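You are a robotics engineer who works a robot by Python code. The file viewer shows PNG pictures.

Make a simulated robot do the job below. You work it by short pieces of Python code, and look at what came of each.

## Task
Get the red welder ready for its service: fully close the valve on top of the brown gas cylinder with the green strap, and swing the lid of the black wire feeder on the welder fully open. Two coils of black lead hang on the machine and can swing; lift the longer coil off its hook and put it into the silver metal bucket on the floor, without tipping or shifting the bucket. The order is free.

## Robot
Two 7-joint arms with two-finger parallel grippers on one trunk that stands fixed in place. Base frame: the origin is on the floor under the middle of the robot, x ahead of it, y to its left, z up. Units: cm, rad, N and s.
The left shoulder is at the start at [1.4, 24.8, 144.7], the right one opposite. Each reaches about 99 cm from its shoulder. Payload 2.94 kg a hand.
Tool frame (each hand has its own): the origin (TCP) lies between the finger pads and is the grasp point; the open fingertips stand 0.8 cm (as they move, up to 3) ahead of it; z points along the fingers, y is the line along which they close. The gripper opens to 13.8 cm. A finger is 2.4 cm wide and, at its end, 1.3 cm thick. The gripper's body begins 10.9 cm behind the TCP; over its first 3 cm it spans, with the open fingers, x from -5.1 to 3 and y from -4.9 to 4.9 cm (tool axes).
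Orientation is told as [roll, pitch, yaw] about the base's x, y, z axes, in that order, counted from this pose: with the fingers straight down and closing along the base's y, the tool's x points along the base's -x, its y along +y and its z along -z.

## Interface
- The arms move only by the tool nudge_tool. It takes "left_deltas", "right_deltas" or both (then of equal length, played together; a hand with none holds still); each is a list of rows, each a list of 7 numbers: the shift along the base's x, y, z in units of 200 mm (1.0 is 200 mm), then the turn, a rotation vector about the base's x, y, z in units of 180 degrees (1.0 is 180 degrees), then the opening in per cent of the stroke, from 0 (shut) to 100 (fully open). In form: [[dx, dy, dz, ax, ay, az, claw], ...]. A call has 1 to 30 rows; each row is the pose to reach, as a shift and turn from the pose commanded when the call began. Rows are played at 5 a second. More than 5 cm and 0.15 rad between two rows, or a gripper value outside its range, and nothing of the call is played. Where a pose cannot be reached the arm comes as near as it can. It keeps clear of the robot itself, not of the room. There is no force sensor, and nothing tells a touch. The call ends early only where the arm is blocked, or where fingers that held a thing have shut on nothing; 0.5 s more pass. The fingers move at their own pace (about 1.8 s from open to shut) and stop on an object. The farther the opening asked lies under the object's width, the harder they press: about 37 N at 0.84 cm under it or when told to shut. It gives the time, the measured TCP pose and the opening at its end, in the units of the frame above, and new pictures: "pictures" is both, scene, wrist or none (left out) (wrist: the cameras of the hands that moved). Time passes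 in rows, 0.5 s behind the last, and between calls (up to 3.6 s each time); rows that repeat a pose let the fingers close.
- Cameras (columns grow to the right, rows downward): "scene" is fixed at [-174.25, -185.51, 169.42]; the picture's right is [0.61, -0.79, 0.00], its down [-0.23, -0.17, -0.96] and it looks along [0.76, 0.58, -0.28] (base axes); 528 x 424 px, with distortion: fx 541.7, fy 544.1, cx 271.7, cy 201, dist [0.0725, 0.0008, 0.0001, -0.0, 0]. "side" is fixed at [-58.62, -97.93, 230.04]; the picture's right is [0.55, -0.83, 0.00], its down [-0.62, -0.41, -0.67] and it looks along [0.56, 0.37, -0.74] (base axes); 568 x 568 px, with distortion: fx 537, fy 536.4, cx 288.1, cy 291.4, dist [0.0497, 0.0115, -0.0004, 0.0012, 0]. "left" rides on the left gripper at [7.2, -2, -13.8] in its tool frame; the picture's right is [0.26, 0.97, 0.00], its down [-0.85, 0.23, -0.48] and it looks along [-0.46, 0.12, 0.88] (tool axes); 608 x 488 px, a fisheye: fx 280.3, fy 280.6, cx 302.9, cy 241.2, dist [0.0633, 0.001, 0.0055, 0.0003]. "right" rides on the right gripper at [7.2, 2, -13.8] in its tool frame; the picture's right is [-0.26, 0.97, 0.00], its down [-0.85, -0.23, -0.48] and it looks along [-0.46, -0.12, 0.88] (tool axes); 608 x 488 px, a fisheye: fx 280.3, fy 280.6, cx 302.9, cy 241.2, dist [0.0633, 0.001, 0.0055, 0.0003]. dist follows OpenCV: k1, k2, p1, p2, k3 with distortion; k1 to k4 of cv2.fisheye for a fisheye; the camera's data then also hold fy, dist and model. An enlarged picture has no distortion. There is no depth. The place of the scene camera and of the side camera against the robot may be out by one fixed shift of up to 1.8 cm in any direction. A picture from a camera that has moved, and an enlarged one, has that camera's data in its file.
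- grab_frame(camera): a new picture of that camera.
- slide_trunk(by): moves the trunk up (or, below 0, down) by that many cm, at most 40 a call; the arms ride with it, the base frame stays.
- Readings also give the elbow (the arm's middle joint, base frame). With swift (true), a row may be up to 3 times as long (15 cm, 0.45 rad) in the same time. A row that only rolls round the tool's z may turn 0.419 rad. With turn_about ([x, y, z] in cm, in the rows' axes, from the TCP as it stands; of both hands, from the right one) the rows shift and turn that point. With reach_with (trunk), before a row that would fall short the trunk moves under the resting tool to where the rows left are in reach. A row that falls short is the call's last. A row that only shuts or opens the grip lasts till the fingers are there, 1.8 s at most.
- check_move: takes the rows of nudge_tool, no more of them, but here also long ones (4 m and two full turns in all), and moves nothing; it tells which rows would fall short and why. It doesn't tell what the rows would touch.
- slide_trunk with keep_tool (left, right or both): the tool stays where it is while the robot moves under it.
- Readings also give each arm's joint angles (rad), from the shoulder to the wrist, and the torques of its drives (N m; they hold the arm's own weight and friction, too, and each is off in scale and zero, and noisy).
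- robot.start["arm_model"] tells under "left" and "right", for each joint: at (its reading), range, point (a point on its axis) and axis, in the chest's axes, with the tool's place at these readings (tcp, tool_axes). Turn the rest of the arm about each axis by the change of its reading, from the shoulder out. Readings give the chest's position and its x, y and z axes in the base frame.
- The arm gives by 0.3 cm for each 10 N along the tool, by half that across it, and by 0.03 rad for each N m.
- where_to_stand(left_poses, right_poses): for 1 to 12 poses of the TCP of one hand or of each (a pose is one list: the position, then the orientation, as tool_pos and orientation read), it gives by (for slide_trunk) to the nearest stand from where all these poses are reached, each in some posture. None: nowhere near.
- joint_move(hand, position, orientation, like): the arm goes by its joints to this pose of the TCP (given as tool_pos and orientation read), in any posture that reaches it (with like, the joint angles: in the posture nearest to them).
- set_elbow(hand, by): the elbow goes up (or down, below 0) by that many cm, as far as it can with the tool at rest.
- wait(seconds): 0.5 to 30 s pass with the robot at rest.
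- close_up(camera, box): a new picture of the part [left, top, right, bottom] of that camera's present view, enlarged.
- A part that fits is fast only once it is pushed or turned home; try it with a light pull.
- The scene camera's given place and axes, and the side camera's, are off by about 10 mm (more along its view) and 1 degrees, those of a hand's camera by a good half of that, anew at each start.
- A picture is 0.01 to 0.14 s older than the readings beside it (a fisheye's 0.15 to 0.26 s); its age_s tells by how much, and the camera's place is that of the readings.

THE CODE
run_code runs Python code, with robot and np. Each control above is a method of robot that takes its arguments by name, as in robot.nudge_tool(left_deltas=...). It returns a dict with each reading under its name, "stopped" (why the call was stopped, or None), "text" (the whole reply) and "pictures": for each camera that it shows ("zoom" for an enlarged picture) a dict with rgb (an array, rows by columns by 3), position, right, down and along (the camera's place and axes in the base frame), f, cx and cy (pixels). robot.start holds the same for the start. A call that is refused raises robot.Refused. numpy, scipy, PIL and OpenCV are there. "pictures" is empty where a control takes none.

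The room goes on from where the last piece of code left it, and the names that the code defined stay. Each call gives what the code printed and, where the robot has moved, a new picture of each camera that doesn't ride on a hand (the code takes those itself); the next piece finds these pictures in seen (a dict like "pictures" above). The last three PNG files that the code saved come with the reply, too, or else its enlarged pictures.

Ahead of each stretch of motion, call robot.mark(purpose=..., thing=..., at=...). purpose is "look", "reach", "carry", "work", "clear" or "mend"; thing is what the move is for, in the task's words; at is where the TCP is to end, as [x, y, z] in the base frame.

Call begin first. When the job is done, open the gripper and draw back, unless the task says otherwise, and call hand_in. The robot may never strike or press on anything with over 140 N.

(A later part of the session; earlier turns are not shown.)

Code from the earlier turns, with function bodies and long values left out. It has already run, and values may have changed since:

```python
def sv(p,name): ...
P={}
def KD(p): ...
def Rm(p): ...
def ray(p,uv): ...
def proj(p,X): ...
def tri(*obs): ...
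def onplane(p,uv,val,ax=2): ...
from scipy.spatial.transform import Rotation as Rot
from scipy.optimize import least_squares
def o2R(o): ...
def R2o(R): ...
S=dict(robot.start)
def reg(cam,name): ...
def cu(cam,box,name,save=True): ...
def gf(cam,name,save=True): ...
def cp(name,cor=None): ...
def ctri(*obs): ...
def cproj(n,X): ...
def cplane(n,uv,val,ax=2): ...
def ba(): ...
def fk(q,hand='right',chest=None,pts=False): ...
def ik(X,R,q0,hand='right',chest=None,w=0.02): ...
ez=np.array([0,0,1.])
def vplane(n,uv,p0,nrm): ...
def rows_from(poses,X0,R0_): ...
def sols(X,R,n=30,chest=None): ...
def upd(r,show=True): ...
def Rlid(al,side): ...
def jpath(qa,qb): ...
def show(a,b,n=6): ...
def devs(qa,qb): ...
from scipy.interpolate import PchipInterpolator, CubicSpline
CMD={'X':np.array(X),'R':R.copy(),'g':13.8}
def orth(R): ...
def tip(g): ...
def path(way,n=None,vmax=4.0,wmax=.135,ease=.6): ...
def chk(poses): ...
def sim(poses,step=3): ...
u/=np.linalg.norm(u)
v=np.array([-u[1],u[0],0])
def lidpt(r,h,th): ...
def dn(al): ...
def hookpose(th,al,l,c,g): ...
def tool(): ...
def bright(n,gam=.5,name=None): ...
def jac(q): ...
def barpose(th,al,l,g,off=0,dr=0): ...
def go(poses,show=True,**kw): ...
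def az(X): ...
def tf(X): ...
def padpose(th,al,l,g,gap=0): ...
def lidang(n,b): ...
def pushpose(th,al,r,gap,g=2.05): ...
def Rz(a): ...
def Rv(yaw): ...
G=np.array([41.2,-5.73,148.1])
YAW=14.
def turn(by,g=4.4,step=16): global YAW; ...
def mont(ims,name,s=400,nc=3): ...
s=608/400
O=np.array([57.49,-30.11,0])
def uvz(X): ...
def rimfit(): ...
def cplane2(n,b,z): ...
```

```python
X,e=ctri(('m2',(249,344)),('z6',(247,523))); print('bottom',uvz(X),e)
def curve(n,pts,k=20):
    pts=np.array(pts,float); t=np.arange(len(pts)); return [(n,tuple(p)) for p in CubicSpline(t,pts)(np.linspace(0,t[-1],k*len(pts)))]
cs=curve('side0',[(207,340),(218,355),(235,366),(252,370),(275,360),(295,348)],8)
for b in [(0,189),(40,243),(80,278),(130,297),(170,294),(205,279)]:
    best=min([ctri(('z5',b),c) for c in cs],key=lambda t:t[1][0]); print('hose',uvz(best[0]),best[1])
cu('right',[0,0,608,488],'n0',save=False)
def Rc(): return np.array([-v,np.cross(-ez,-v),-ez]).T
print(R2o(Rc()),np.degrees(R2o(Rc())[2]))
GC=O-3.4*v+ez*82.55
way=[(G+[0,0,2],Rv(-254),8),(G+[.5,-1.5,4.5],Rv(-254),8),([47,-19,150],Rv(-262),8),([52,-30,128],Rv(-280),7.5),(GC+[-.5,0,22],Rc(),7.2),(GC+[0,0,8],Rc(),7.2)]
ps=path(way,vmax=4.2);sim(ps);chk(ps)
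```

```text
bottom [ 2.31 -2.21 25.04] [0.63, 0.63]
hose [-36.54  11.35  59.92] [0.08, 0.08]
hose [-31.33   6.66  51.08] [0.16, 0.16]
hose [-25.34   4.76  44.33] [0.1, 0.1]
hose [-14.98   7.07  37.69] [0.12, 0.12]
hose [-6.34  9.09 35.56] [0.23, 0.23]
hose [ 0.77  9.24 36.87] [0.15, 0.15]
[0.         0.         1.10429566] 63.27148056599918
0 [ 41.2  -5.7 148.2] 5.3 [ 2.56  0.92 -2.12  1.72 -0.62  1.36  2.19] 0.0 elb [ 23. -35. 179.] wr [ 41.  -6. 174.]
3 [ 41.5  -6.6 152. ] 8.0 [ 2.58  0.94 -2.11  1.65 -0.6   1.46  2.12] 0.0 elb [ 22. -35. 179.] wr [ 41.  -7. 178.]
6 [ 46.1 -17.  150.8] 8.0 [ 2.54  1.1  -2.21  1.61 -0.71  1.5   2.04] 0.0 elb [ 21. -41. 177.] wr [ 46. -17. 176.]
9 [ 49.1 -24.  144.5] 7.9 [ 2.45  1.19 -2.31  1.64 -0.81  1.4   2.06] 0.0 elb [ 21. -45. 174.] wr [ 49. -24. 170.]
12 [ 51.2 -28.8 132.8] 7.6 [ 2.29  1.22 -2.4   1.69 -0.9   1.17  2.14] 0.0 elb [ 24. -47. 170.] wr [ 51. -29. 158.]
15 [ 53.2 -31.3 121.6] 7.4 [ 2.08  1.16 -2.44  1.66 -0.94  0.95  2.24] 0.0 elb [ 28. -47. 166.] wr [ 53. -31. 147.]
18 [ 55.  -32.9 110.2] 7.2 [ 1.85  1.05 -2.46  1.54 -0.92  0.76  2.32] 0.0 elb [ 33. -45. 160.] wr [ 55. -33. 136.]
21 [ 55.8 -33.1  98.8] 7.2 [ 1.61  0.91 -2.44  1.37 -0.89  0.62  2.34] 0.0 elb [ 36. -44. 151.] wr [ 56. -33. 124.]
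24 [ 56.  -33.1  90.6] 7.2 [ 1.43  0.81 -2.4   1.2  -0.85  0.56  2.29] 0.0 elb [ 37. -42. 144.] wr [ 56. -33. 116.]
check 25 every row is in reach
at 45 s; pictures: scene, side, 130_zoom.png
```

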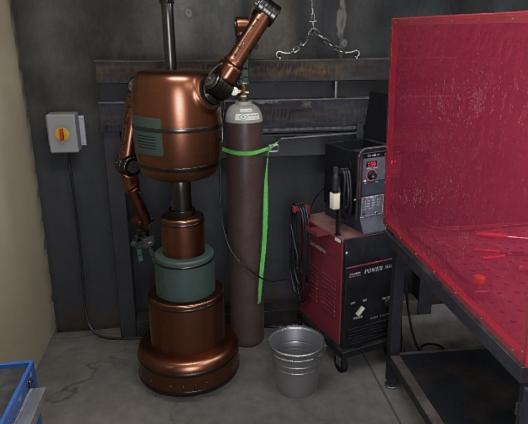

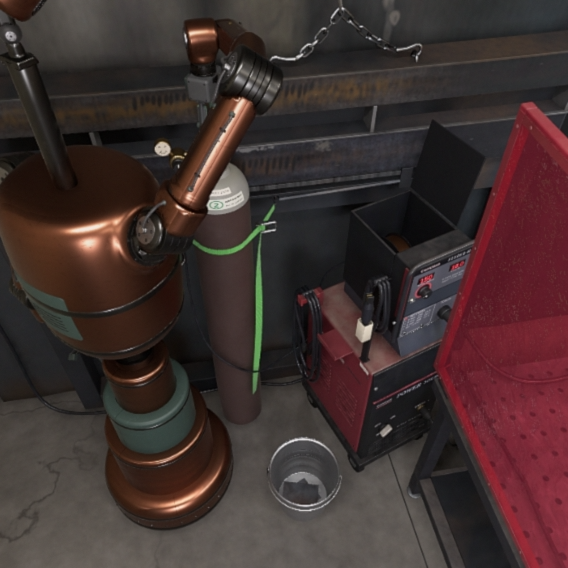

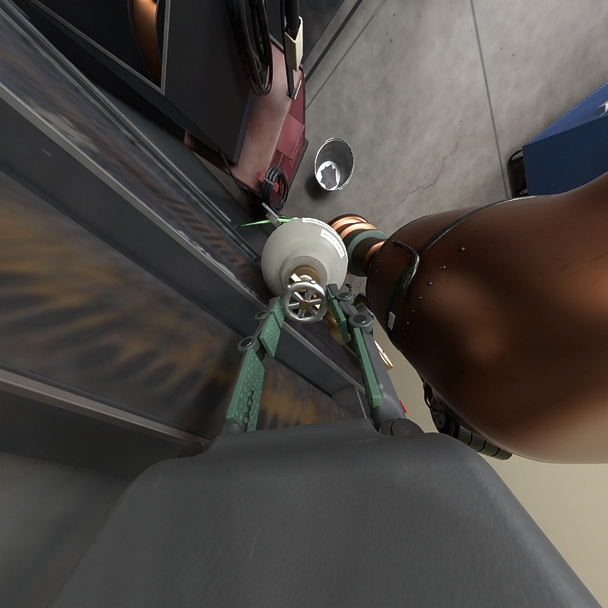

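```python
robot.mark(purpose='clear',thing='valve on top of the brown gas cylinder',at=[float(a) for a in G+[.5,-1.5,4.5]])
r=go([(G,Rv(YAW),8.0)])
cu('right',[220,150,400,330],'k7')
way=[(G+[0,0,2.2],Rv(-256),8),(G+[.5,-1.5,4.5],Rv(-256),8),([47,-19,150],Rv(-264),8),([52,-30,128],Rv(-280),7.5),(GC+[-.5,0,22],Rc(),7.2),(GC+[0,0,7],Rc(),7.2)]
ps=path(way,vmax=4.2)
robot.mark(purpose='reach',thing='longer coil of black lead',at=[float(a) for a in GC])
r=go(ps)
gf('right','n1');cu('right',[200,110,420,330],'n2');bright('n2',.7)
print(cproj('n2',[O+a*u+b*v+c*ez for a,b,c in[(-2.21,0,82.55),(2.1,0,83.17),(4.27,-1.42,81.2),(5.98,-1.38,81.16),(5.88,1.31,81.26),(-3.5,-1.5,82)]]).round(0))
```

```text
t 45.6 stop None | pos [41.13, -5.74, 148.1] ori [-0.003, -0.004, 1.817] w 8.05 
 q [2.553, 0.927, -2.122, 1.73, -0.625, 1.349, 2.19] tau [18.23, 2.8, 7.18, -6.74, 1.02, -0.11, 0.02] elb [22.72, -35.03, 178.5] chest [0.17, -0.04, 144.58]
 err [-0.07 -0.01  0.  ] [ 0.005 -0.002  0.002]
t 50.8 stop None | pos [56.12, -33.2, 89.51] ori [0.003, -0.003, 1.108] w 7.32 
 q [1.285, 0.864, -2.115, 1.141, -1.122, 0.693, 2.374] tau [25.98, 8.42, 6.92, -1.95, 0.59, -0.08, 0.03] elb [35.56, -44.52, 141.01] chest [0.17, -0.05, 144.58]
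 err [ 0.16 -0.05 -0.04] [0.004 0.001 0.004]
[[380. 361.]
 [253. 400.]
 [184. 350.]
 [138. 362.]
 [166. 425.]
 [409. 304.]]
at 51 s; pictures: scene, side, k7.png, n1.png, n2.png
```

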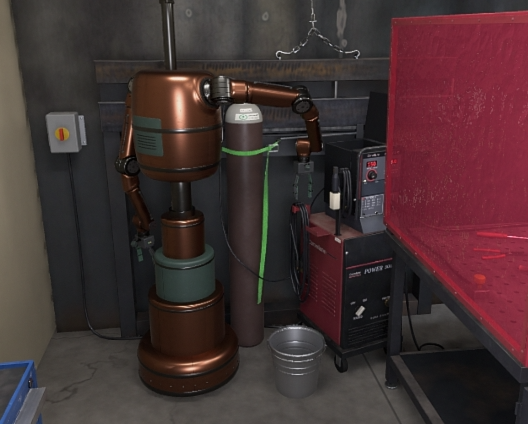

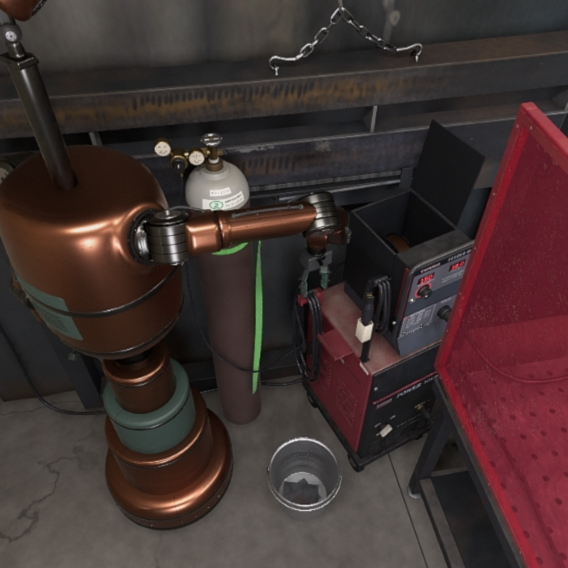

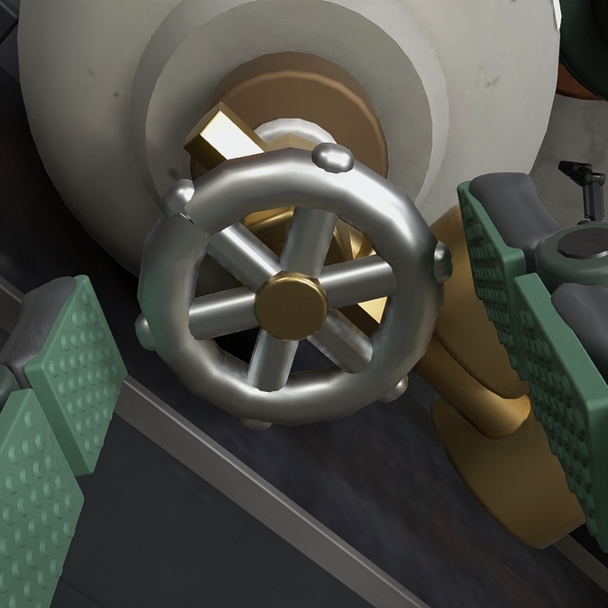

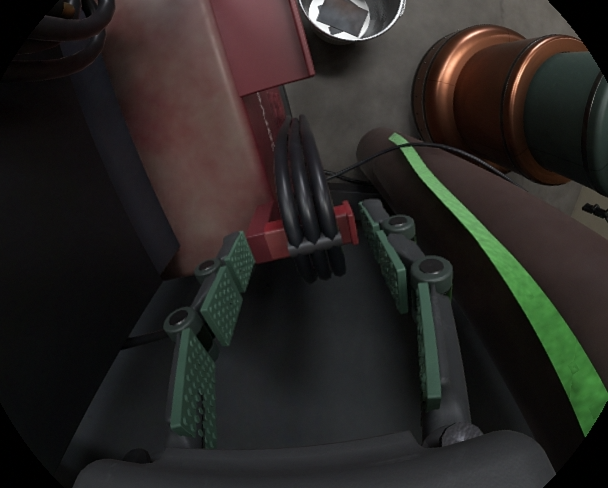

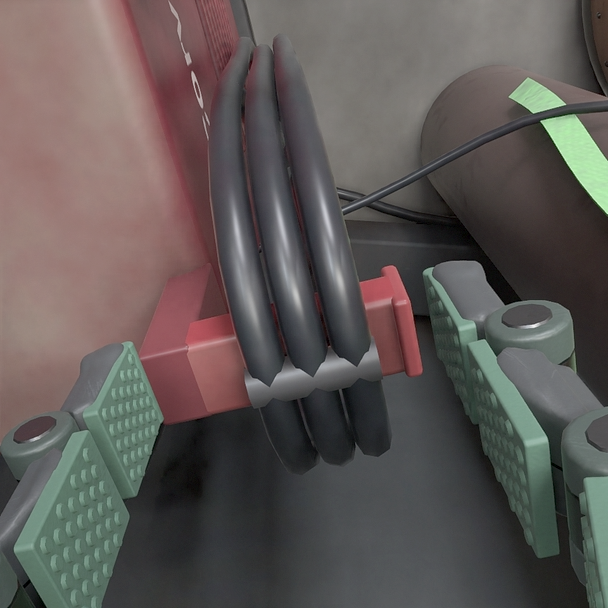

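```python
GC=O-3.2*v+ez*82.7
ps=[(GC+[0,0,h],Rc(),g) for h,g in[(5.6,7.2),(3.5,7.2),(1.6,7.0),(.4,6.6),(0,6.2)]]+[(GC,Rc(),0)]
r=go(ps)
cu('right',[200,110,420,390],'n3');bright('n3',.7)
if 3.3<r['right_grip_width']<5:
    robot.mark(purpose='carry',thing='longer coil of black lead',at=[20.0,-54.0,60.0])
    r=go([(GC+[0,0,h],Rc(),0) for h in[.4,1.1,2,2.7,3]])
    cu('right',[200,110,420,390],'n4');bright('n4',.7);cu('scene',[235,170,375,320],'n5');bright('n5',.65)
```

```text
t 53.2 stop None | pos [55.99, -33.0, 82.74] ori [-0.001, 0.004, 1.105] w 4.21 
 q [1.148, 0.745, -2.086, 0.942, -1.084, 0.665, 2.297] tau [25.79, 9.36, 6.15, -3.0, 0.57, -0.11, -0.08] elb [35.5, -42.21, 134.32] chest [0.16, -0.04, 144.57]
 err [-0.06 -0.03  0.04] [-0.004  0.001  0.001]
t 55.7 stop None | pos [55.76, -33.24, 85.7] ori [0.002, -0.007, 1.106] w 4.21 
 q [1.21, 0.81, -2.098, 1.052, -1.11, 0.667, 2.34] tau [34.99, 10.97, 9.72, -3.15, 1.13, 0.17, -0.01] elb [35.3, -43.66, 137.79] chest [0.25, -0.29, 144.54]
 err [-0.29 -0.27  0.  ] [ 0.007 -0.001  0.002]
at 56 s; pictures: scene, side, n3.png, n4.png, n5.png
```

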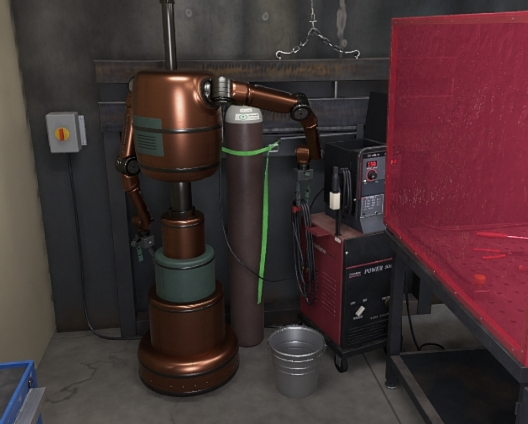

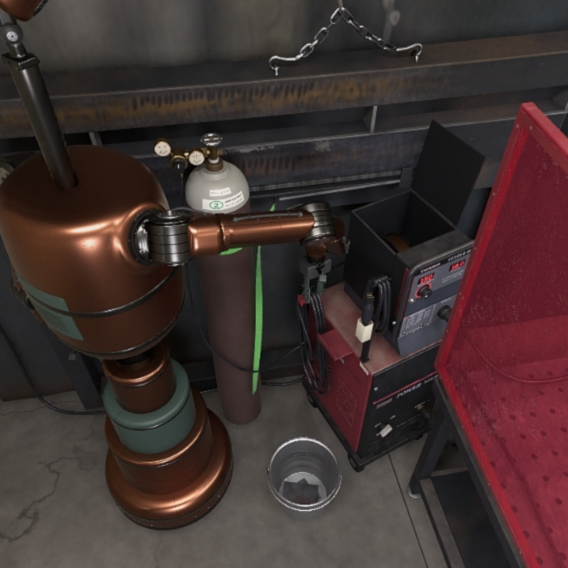

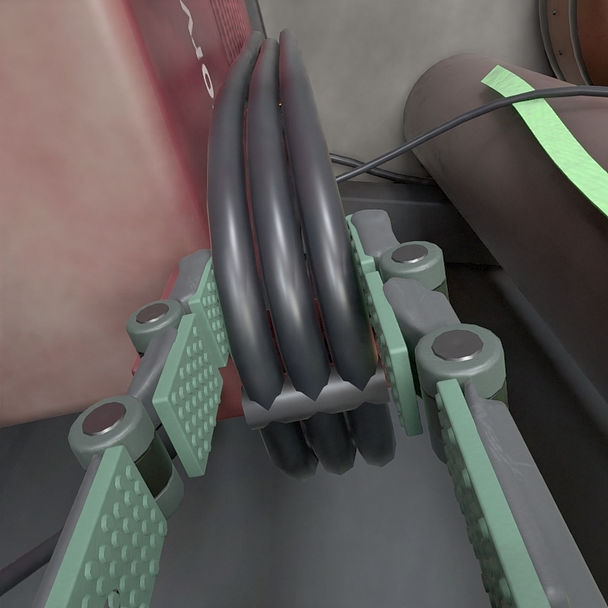

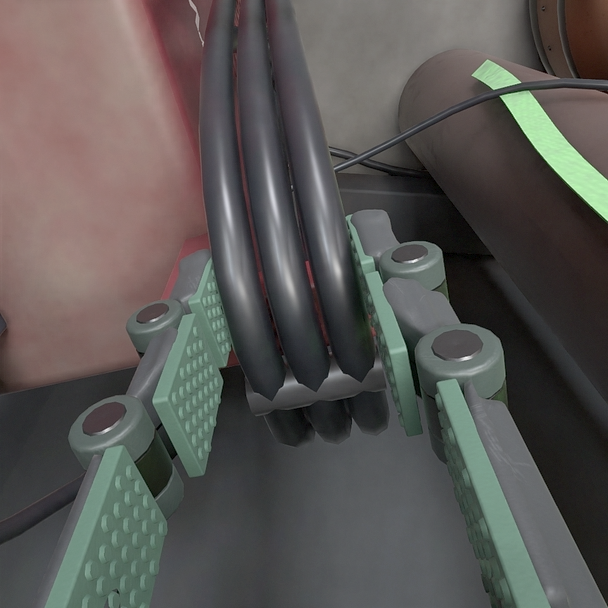

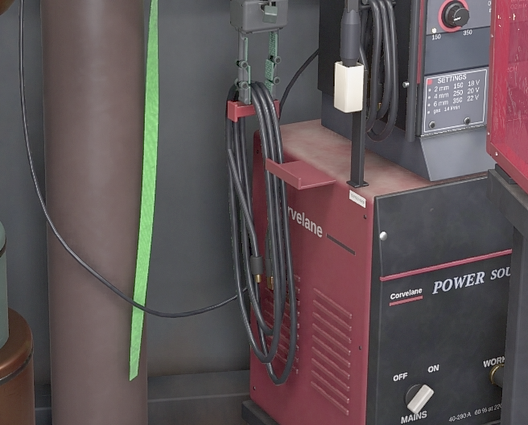

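```python
cu('scene',[278,190,328,240],'o1');bright('o1',.65);cu('side',[280,275,360,400],'o3');bright('o3',.65);cu('scene',[270,245,340,315],'o2');bright('o2',.65)
```

```text
at 56 s; pictures: o1.png, o3.png, o2.png
```

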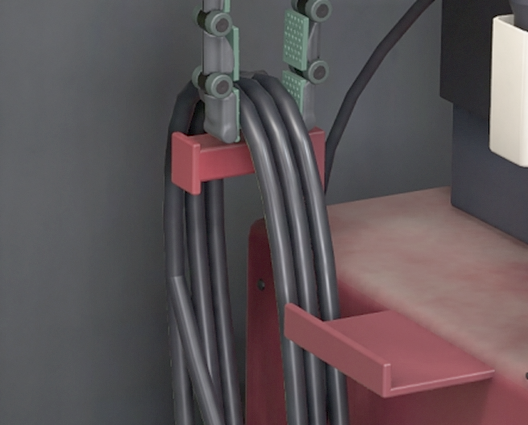

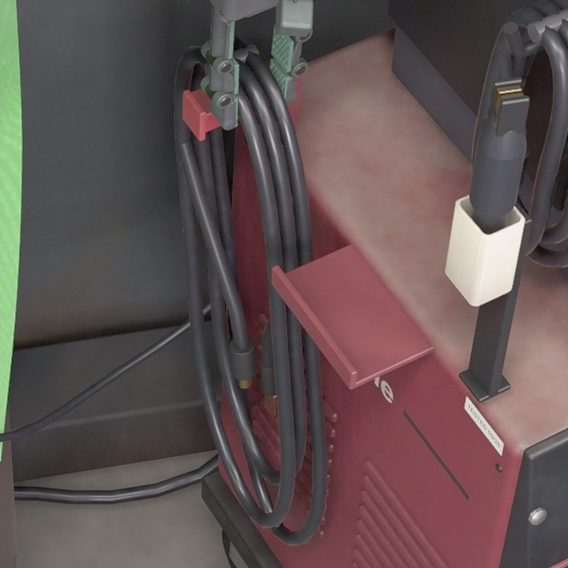

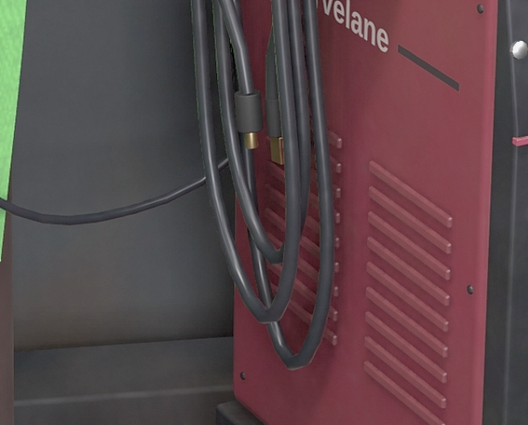

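```python
Xt,Rt=tool();print('tcp',uvz(Xt))
for nm,obs in {'inner bottom':[('o2',(294,362)),('o3',(300,537))],'outer bottom':[('o2',(268,315)),('o3',(272,520))],'plug':[('o2',(252,148)),('o3',(245,388))]}.items():
    X,e=ctri(*obs); print(nm,uvz(X),e)
print(uvz(vplane('o2',(294,362),O+1.3*u,u)),uvz(vplane('o3',(300,537),O+1.3*u,u)))
print('front strand at tray',uvz(vplane('o1',(291,340),O-1.5*u,u)),uvz(vplane('o1',(296,400),O-1.5*u,u)))
BK=np.array([22.1,-52.9,0]);print('bucket',uvz(BK))
def at(a,b,z): return O+a*u+b*v+z*ez
way=[(at(-4,-3.2,86.6),Rc(),0),(at(-9,-3.6,87.5),Rc(),0),(at(-14,-10,89),Rc(),0),(at(-21.3,-29.5,89),Rc(),0)]
ps=path(way,vmax=2.0);sim(ps);chk(ps)
print(robot.check_move(right_deltas=[[float(a) for a in r] for r in rows_from([ps[-1],(at(-22,-30,59),Rc(),0),(at(-37,-36,57),Rot.from_rotvec(-v*.24).as_matrix()@Rc(),0)],CMD['X'],CMD['R'])])['text'])
```

```text
tcp [-0.14 -3.57 85.7 ]
inner bottom [  2.04 -11.39  27.59] [0.9, 0.9]
outer bottom [ -1.02 -11.32  32.92] [0.64, 0.64]
plug [-0.39 -5.63 46.73] [0.0, 0.0]
[  1.3  -10.88  27.44] [  1.3  -13.83  31.76]
front strand at tray [ -1.5  -10.27  71.24] [ -1.5  -11.01  67.52]
bucket [-21.36 -36.27   0.  ]
0 [ 55.4 -32.6  85.9] 0.0 [ 1.23  0.81 -2.12  1.08 -1.13  0.66  2.39] 0.0 elb [ 36. -44. 138.] wr [ 55. -33. 112.]
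3 [ 51.1 -30.4  86.9] 0.0 [ 1.31  0.84 -2.2   1.29 -1.25  0.58  2.6 ] 0.0 elb [ 36. -44. 141.] wr [ 51. -30. 113.]
6 [ 46.1 -29.6  87.9] 0.0 [ 1.39  0.86 -2.3   1.48 -1.39  0.5   2.82] 0.0 elb [ 37. -44. 144.] wr [ 46. -30. 114.]
9 [ 41.3 -32.2  89. ] 0.0 [ 1.44  0.93 -2.39  1.63 -1.54  0.43  2.97] 0.0 elb [ 35. -46. 146.] wr [ 41. -32. 115.]
12 [ 37.  -35.1  89. ] 0.0 [ 1.21  1.16 -2.06  1.75 -1.82  0.63  3.  ] 0.0 elb [ 29. -53. 143.] wr [ 37. -35. 115.]
15 [ 32.8 -38.4  89. ] 0.0 [ 1.14  1.27 -2.04  1.82 -1.92  0.61  3.  ] 0.0 elb [ 25. -56. 144.] wr [ 33. -38. 115.]
18 [ 28.9 -42.3  89. ] 0.0 [ 1.1   1.37 -2.09  1.86 -1.97  0.55  2.96] 0.0 elb [ 22. -58. 145.] wr [ 29. -42. 115.]
21 [ 25.6 -46.3  89. ] 0.0 [ 1.08  1.46 -2.14  1.86 -1.97  0.47  2.88] 0.0 elb [ 19. -60. 146.] wr [ 26. -46. 115.]
22 [ 25.2 -46.9  89. ] 0.0 [ 1.07  1.48 -2.15  1.86 -1.96  0.46  2.86] 0.0 elb [ 18. -60. 146.] wr [ 25. -47. 115.]
check 23 every row is in reach
every row is in reach
at 56 s; pictures: scene, side
```

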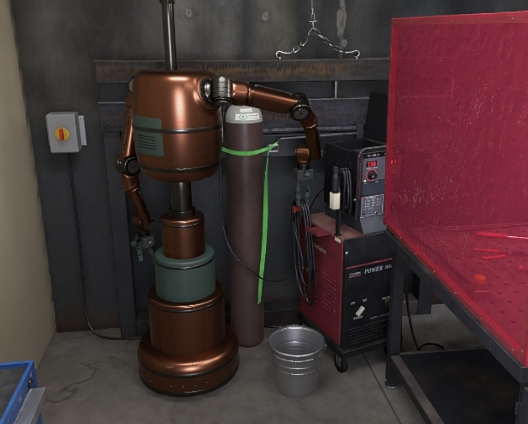

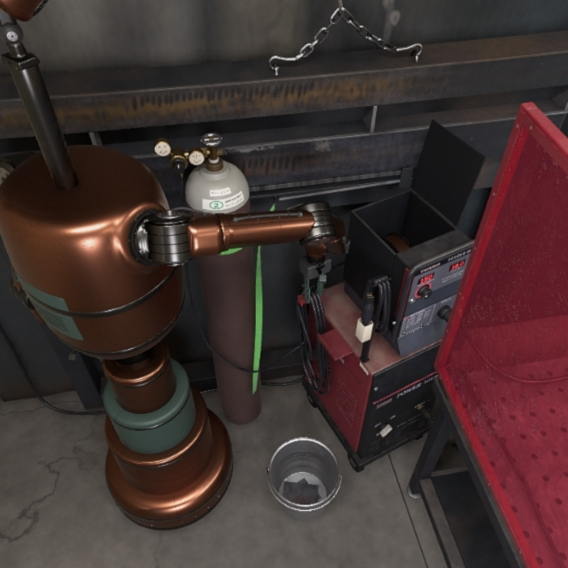

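```python
RB=Rv(90)
way=[(at(-4,-3.2,86.6),Rc(),0),(at(-9,-3.6,87.6),Rc(),0),(at(-14.5,-10,89.3),Rz(8)@Rc(),0),(np.array([21.0,-47.4,89.3]),RB,0)]
ps=path(way,vmax=2.0);chk(ps)
robot.mark(purpose='carry',thing='longer coil of black lead',at=[20.0,-47.5,60.0])
r=go(ps)
cu('scene',[235,200,365,400],'p0');bright('p0',.65);cu('side',[220,330,360,520],'p1');bright('p1',.65);cu('right',[200,40,400,280],'p2');bright('p2',.7)
```

```text
check 25 every row is in reach
t 61.3 stop None | pos [20.67, -47.42, 89.44] ori [0.025, -0.011, 1.567] w 4.21 
 q [1.007, 1.545, -2.133, 1.915, -2.005, 0.449, 2.381] tau [14.66, 14.52, 7.98, 2.06, -0.45, -0.28, 0.25] elb [15.59, -60.33, 146.79] chest [0.09, -0.16, 144.44]
 err [-0.33 -0.02  0.14] [ 0.011  0.025 -0.004]
at 61 s; pictures: scene, side, p0.png, p1.png, p2.png
```

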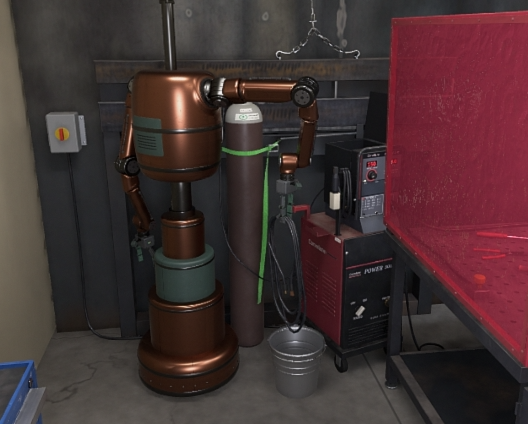

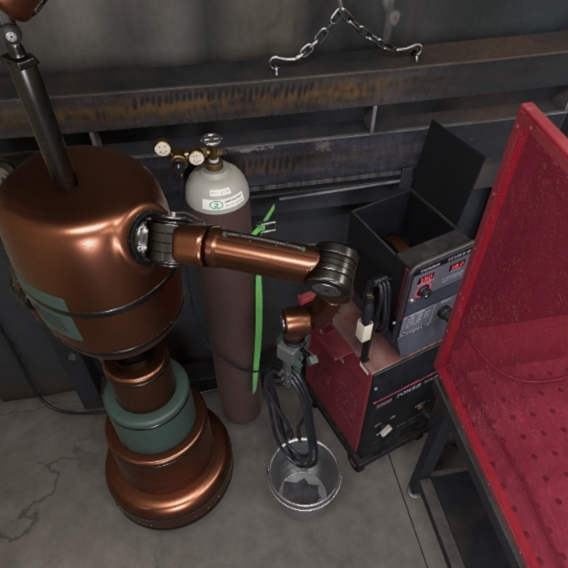

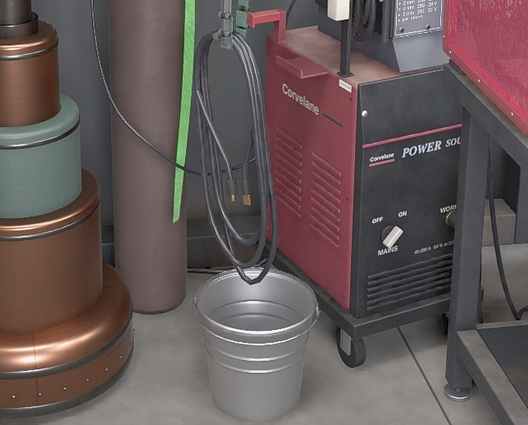

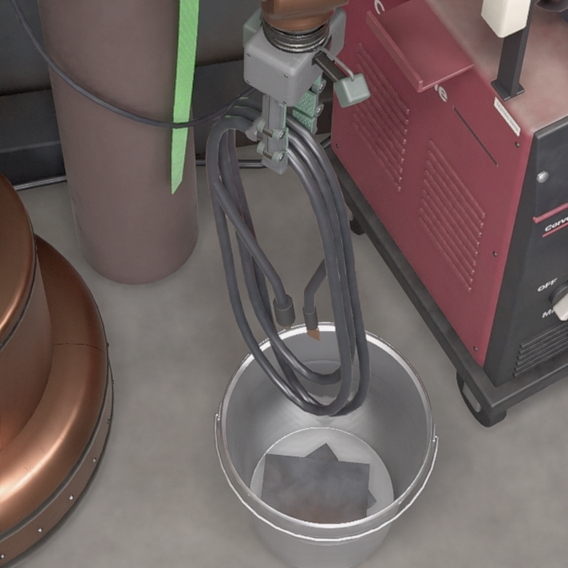

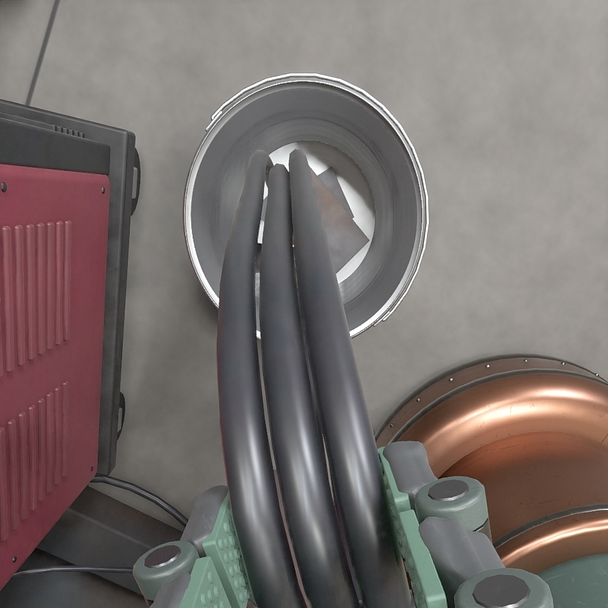

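```python
r=robot.grab_frame(camera='right'); print(r['text'][:400])
cu('scene',[255,260,345,370],'q0');bright('q0',.65);cu('side',[255,400,355,520],'q1');bright('q1',.65);cu('right',[240,60,360,180],'q2');bright('q2',.7)
a=np.radians(np.arange(0,360,90));print(cproj('q2',BK+np.c_[13.8*np.cos(a),13.8*np.sin(a),25.3+0*a]).round(0))
```

```text
taken
[[ 21. 353.]
 [303. 515.]
 [469. 215.]
 [165.   7.]]
at 61 s; pictures: q0.png, q1.png, q2.png
```

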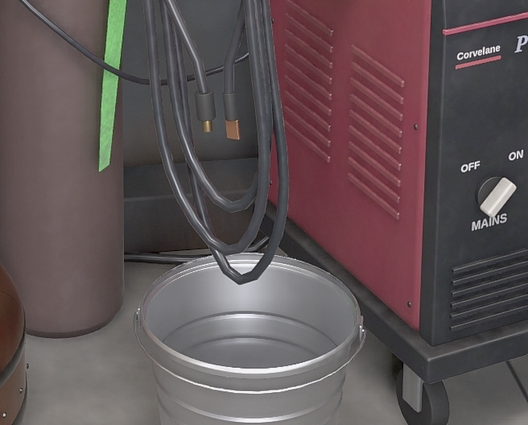

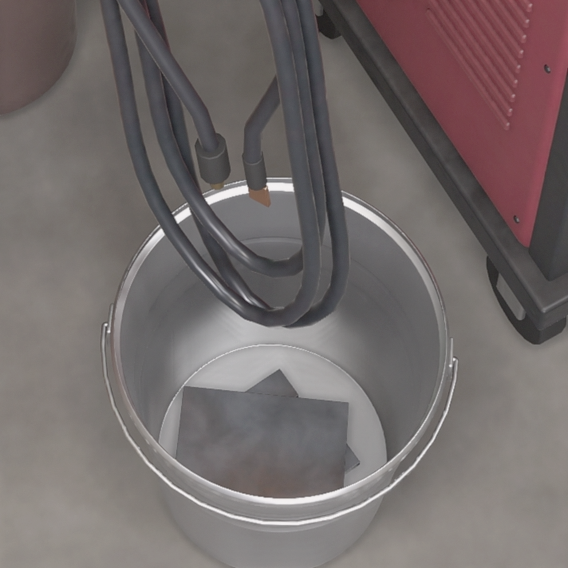

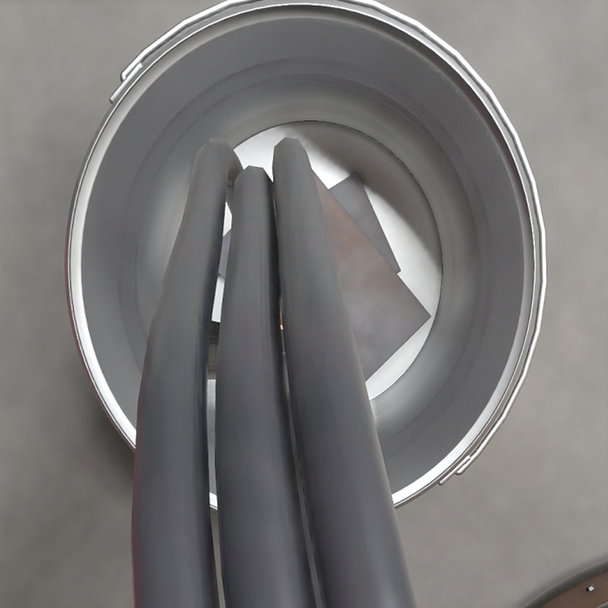

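```python
print({k:P['p2'][k] for k in['position','along','age_s']},{k:P['q2'][k] for k in['position','along','age_s']})
r=upd(robot.wait(seconds=2))
cu('scene',[255,260,345,370],'q0');bright('q0',.65);cu('side',[255,400,355,520],'q1');bright('q1',.65);cu('right',[240,60,360,180],'q2');bright('q2',.7)
print({k:P['q2'][k] for k in['position','along','age_s']})
print(cproj('q2',BK+np.c_[13.8*np.cos(a),13.8*np.sin(a),25.3+0*a]).round(0))
print(cproj('q1',[[15.01,-40.4,24.27],[28.69,-65.76,24.28]]).round(0))
```

```text
{'position': array([ 19.04, -54.71, 103.25]), 'along': array([ 0.1007,  0.468 , -0.878 ]), 'age_s': 0.23} {'position': array([ 19.04, -54.71, 103.25]), 'along': array([ 0.1007,  0.468 , -0.878 ]), 'age_s': 0.23}
t 63.3 stop None | pos [20.68, -47.52, 89.44] ori [0.028, -0.009, 1.565] w 4.21 
 q [1.009, 1.545, -2.135, 1.913, -2.002, 0.449, 2.379] tau [14.24, 13.86, 7.48, 2.72, 0.13, -0.62, 0.22] elb [15.59, -60.33, 146.79] chest [0.06, -0.19, 144.44]
{'position': array([ 19.14, -54.79, 103.19]), 'along': array([ 0.1013,  0.4671, -0.8784]), 'age_s': 0.232}
[[ 23. 355.]
 [306. 517.]
 [472. 217.]
 [167.  10.]]
[[106. 326.]
 [455. 358.]]
at 63 s; pictures: scene, side, q0.png, q1.png, q2.png
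```

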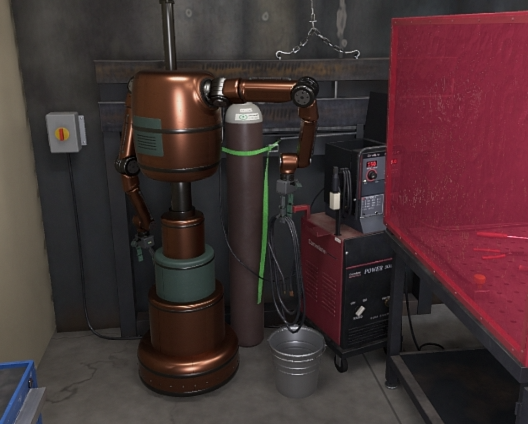

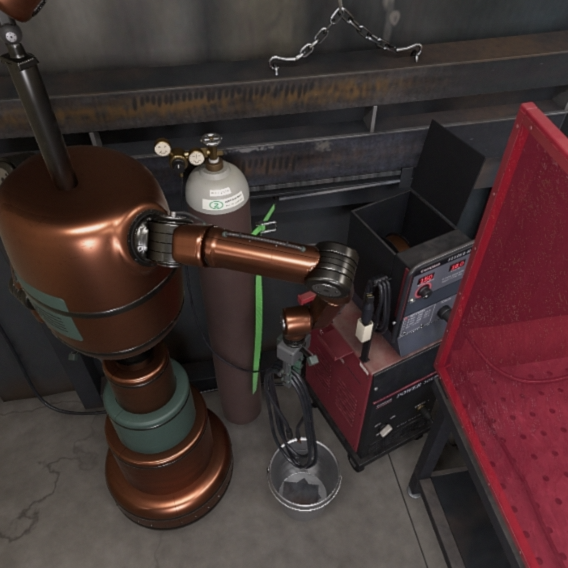

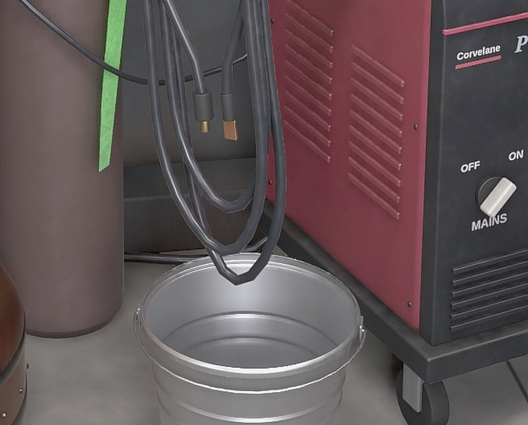

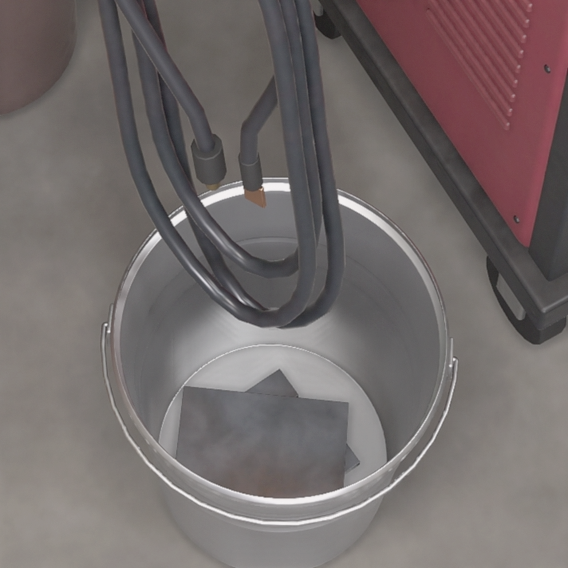

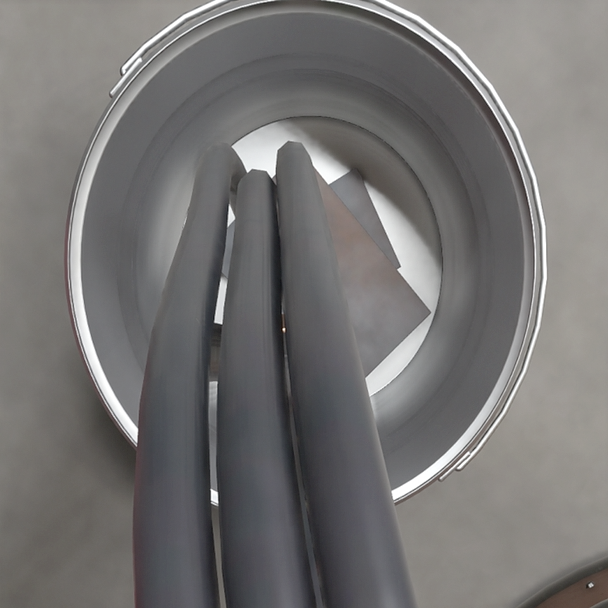

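```python
for nm,obs in {'plug':[('q0',(205,131)),('q1',(214,187))],'clamp':[('q0',(231,131)),('q1',(256,197))],'inner bottom':[('q0',(238,280)),('q1',(284,322))],'outer bottom':[('q0',(229,250)),('q1',(272,319))],'mid bottom':[('q0',(231,207)),('q1',(277,269))]}.items():
    X,e=ctri(*obs); print(nm,(X-BK).round(1),e)
for b in [(150,20),(155,100),(165,160),(185,215),(257,20),(263,100),(262,180),(252,230)]: print((cplane('q0',b,19.5,0)-BK).round(1))
cu('scene',[255,170,335,250],'q3');bright('q3',.65);cu('side',[262,330,332,400],'q4');bright('q4',.65)
Xt,Rt=tool()
for n in['q3','q4']: print(cproj(n,[Xt+Rt@[0,2.1,2.95],Xt+Rt@[0,-2.1,2.95]]).round(0))
```

```text
plug [-3.   4.9 50.3] [0.03, 0.03]
clamp [-2.1  1.6 50.9] [0.02, 0.02]
inner bottom [-1.7 -0.3 30.7] [0.8, 0.8]
outer bottom [-4.2 -0.6 36.2] [0.79, 0.79]
mid bottom [-2.6  0.2 41.2] [0.84, 0.84]
[-2.6 13.6 62.7]
[-2.6 12.9 52. ]
[-2.6 11.3 44.2]
[-2.6  8.2 37.4]
[-2.6 -2.4 66.9]
[-2.6 -3.4 56.7]
[-2.6 -3.4 46. ]
[-2.6 -2.  38.7]
[[203. 279.]
 [231. 268.]]
[[216. 441.]
 [277. 366.]]
at 63 s; pictures: q3.png, q4.png
```

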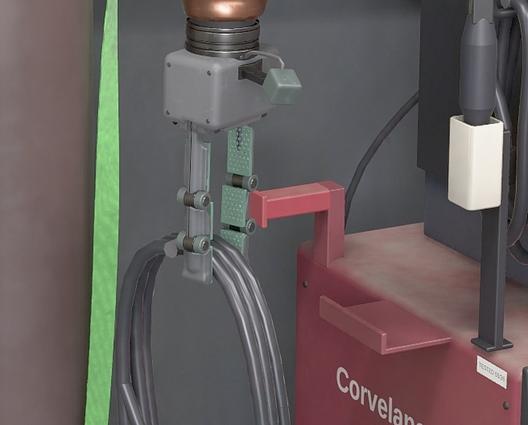

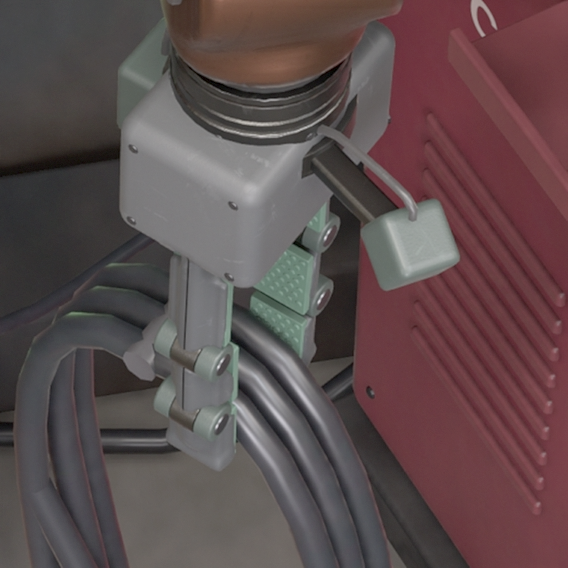

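```python
XD=np.array([21.3,-50.0,61.0])
ps=path([(np.array([21.3,-49.5,82.]),RB,0),(np.array([21.3,-50.0,70.]),RB,0),(XD,RB,0)],vmax=2.1)
robot.mark(purpose='carry',thing='longer coil of black lead',at=[float(a) for a in XD])
r=go(ps)
cu('scene',[235,250,355,400],'r0');bright('r0',.65);cu('side',[245,400,365,530],'r1');bright('r1',.65);cu('right',[205,30,405,230],'r2');bright('r2',.7)
```

```text
t 67.3 stop None | pos [21.32, -50.06, 61.43] ori [0.024, 0.0, 1.569] w 4.21 
 q [0.335, 0.904, -1.721, 0.862, -1.211, 0.236, 1.4] tau [9.2, 16.0, 3.49, -0.63, 0.1, -0.46, 0.01] elb [13.29, -51.9, 120.43] chest [0.09, 0.01, 144.59]
 err [ 0.02 -0.06  0.43] [ 0.     0.024 -0.002]
at 67 s; pictures: scene, side, r0.png, r1.png, r2.png
```

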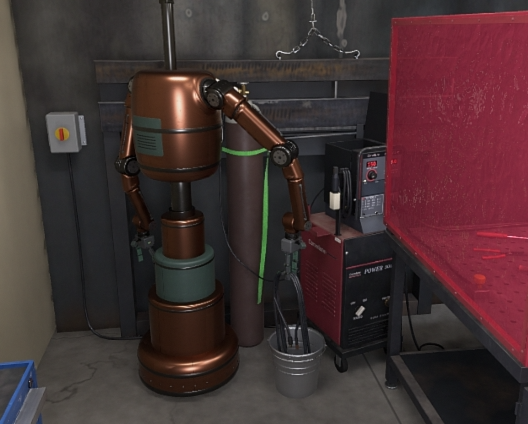

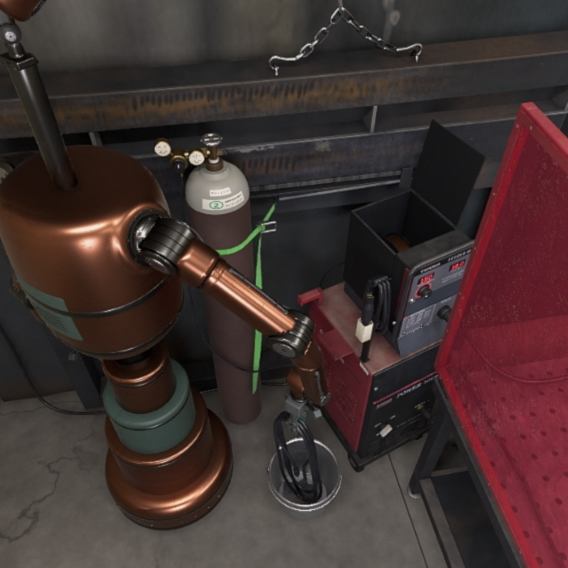

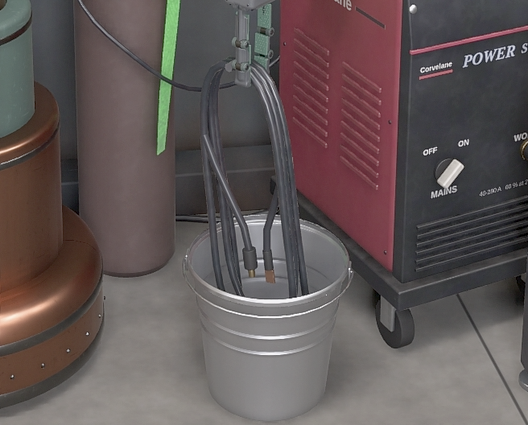

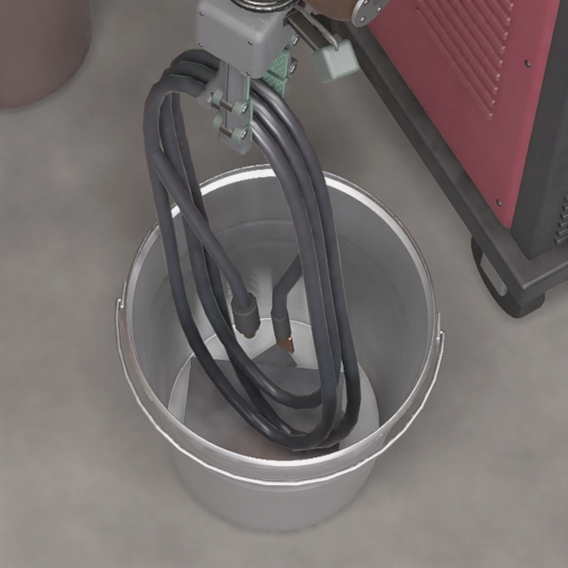

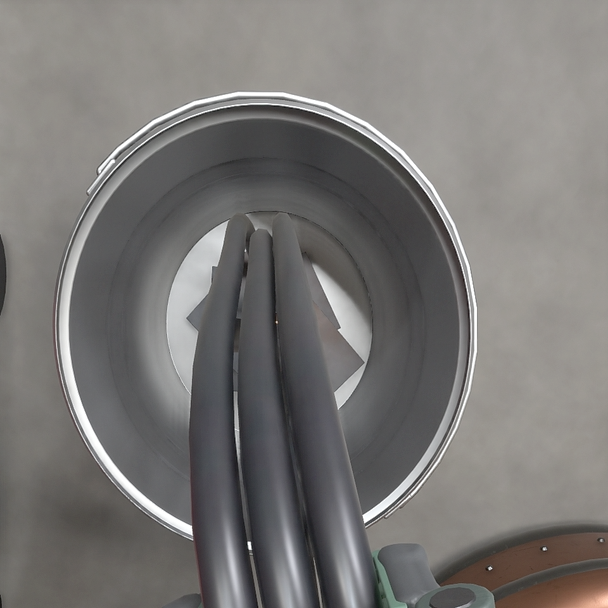

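```python
cu('side',[270,450,340,520],'r3');bright('r3',.6);cu('scene',[262,305,332,365],'r4');bright('r4',.6)
for nm,obs in {'plug':[('r0',(251,276)),('r1',(248,336))],'clamp':[('r0',(270,278)),('r1',(285,345))]}.items():
    X,e=ctri(*obs); print(nm,(X-BK).round(1),e)
print((cplane('r1',(312,447),BK[0]-.5,0)-BK).round(1),(cplane('r1',(312,447),1.9,2)-BK).round(1))
J=jac(S['right_joint angles']);print(J[2].round(3))
```

```text
plug [-2.7  1.6 22.4] [0.02, 0.02]
clamp [-1.7 -1.7 22.8] [0.01, 0.01]
[-0.5 -4.7  1.1] [-0.8 -4.9  1.9]
[ 0.182  0.256  0.074  0.002  0.013  0.006 -0.   ]
at 67 s; pictures: r3.png, r4.png
```

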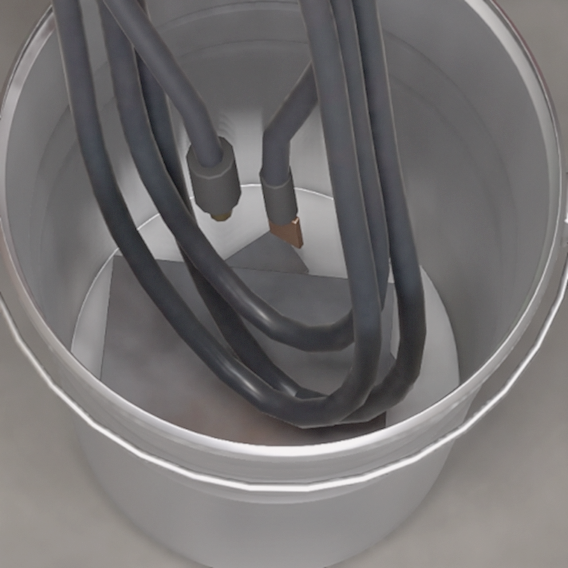

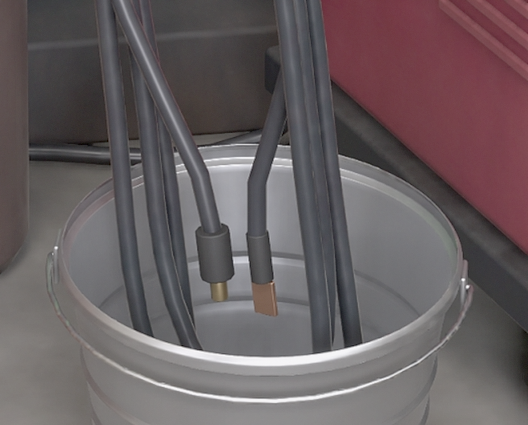

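```python
r=go([(XD-[0,0,.7],RB,0),(XD-[0,0,1.4],RB,0)])
cu('side',[270,450,340,520],'r5');bright('r5',.6);cu('scene',[262,305,332,365],'r6');bright('r6',.6);cu('right',[205,30,405,230],'r7');bright('r7',.7)
```

```text
t 68.3 stop None | pos [21.74, -50.2, 61.28] ori [0.011, 0.008, 1.568] w 4.21 
 q [0.321, 0.897, -1.695, 0.841, -1.197, 0.234, 1.367] tau [-0.75, 8.22, -0.41, -2.79, -0.66, -0.39, -0.14] elb [12.61, -51.73, 120.55] chest [-0.02, 0.3, 144.64]
 err [ 0.44 -0.2   1.68] [-0.008  0.011 -0.003]
at 68 s; pictures: scene, side, r5.png, r6.png, r7.png
```

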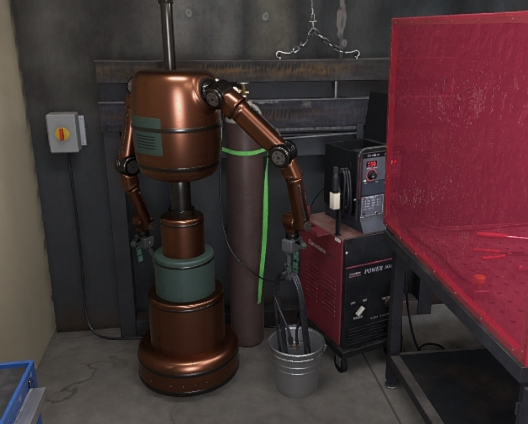

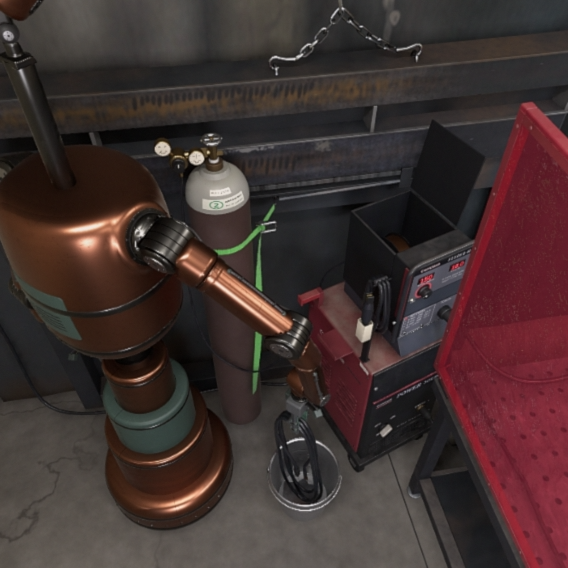

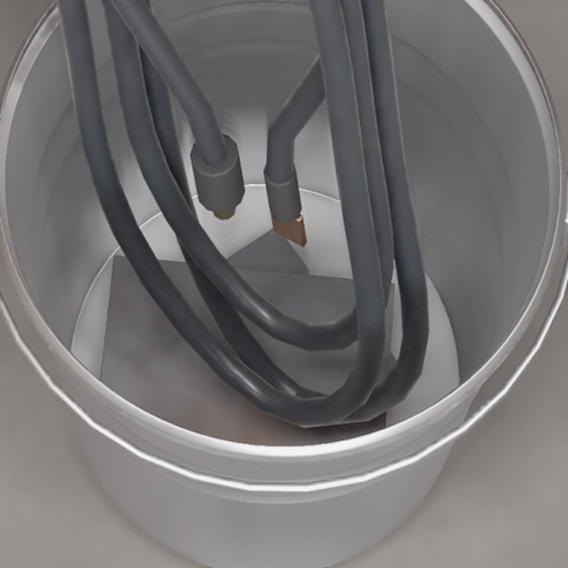

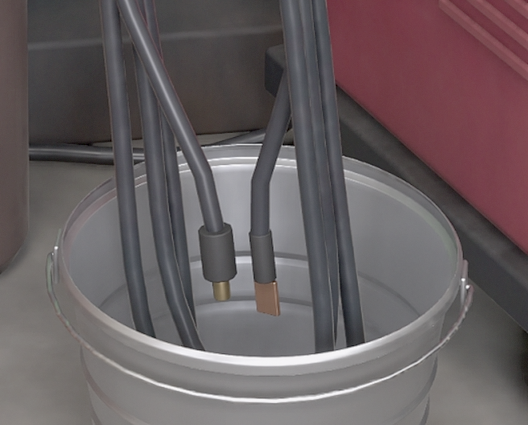

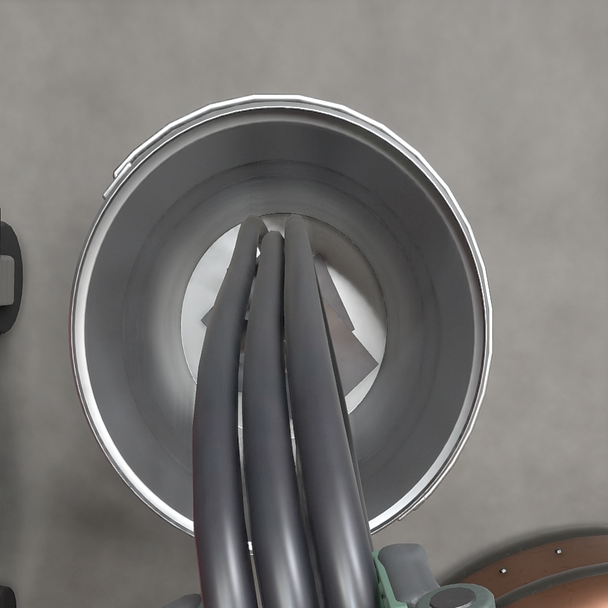

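```python
p0=BK+[-3.3,0,2];nrm=np.array([1,0,-1.2/59])
back=np.array([vplane('r6',b,p0,nrm) for b in[(108,0),(115,100),(123,200),(131,260),(142,325)]])-BK
front=np.array([vplane('r6',b,p0,nrm) for b in[(290,0),(300,100),(311,200),(317,270),(323,345)]])-BK
print(back.round(1),front.round(1))
print(cproj('r5',back+BK).round(0),cproj('r5',front+BK).round(0))
Pb=np.array([-.5,-4.6,2.3]);Tc=np.array([21.5,-50.15,61.4])-BK;com=np.array([-1.3,2.3,33.])
def atz(pts,z):
    o=np.argsort(pts[:,2]);return np.array([np.interp(z,pts[o,2],pts[o,i]) for i in(0,1)])
def cfg(x,yaw): return Rz(yaw)@Rot.from_euler('y',x[1]).as_matrix()@Rot.from_euler('x',x[0]).as_matrix()
def solve(yaw,rad):
    def f(x):
        M=cfg(x,yaw);return [np.linalg.norm(atz((s-Pb)@M.T+Pb,25.2))-rad for s in(back,front)]
    return least_squares(f,[0,-.25]).x
for yaw in [0,20,35,50]:
    x=solve(yaw,12.25);M=cfg(x,yaw);X=BK+Pb+M@(Tc-Pb); print(yaw,np.degrees(x).round(1),'com',(Pb+M@(com-Pb)).round(1),'tcp',X.round(1),ik(X,M@RB,np.array(S['right_joint angles'])))
```

```text
[[-2.5 11.1 42.1]
 [-2.6 10.4 34.7]
 [-2.8  9.6 27.2]
 [-2.9  8.8 22.8]
 [-3.   7.8 18.1]] [[-2.4 -3.9 46.8]
 [-2.5 -4.9 39.8]
 [-2.7 -6.  32.7]
 [-2.8 -6.6 27.6]
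 [-2.9 -7.3 22.2]]
[[ 56. -78.]
 [ 68.   6.]
 [ 81.  88.]
 [ 93. 137.]
 [110. 191.]] [[336.  46.]
 [347. 130.]
 [360. 212.]
 [366. 266.]
 [371. 323.]]
0 [  3.2 -15.5] com [-9.6  0.6 32. ] tcp [  5.6 -53.4  59.5] (array([ 0.155,  0.844, -2.041,  0.706, -1.736, -0.488,  2.123]), 0.0)
20 [  4.1 -12. ] com [-8.9 -2.7 32.6] tcp [  8.9 -58.9  60.5] (array([ 0.293,  0.758, -2.398,  0.474, -2.019, -0.601,  2.418]), 0.0)
35 [ 5.7 -9.6] com [-7.6 -4.9 33. ] tcp [ 12.5 -62.1  61. ] (array([ 0.015,  0.706, -1.412,  0.196, -0.086,  0.692, -0.654]), 0.0)
50 [ 7.9 -7.7] com [-5.7 -6.7 33.3] tcp [ 17.  -64.2  61.3] (array([ 0.261,  0.732, -2.566,  0.331,  0.918,  0.708, -0.905]), 1.34)
at 68 s; pictures: none, as the robot has not moved
```

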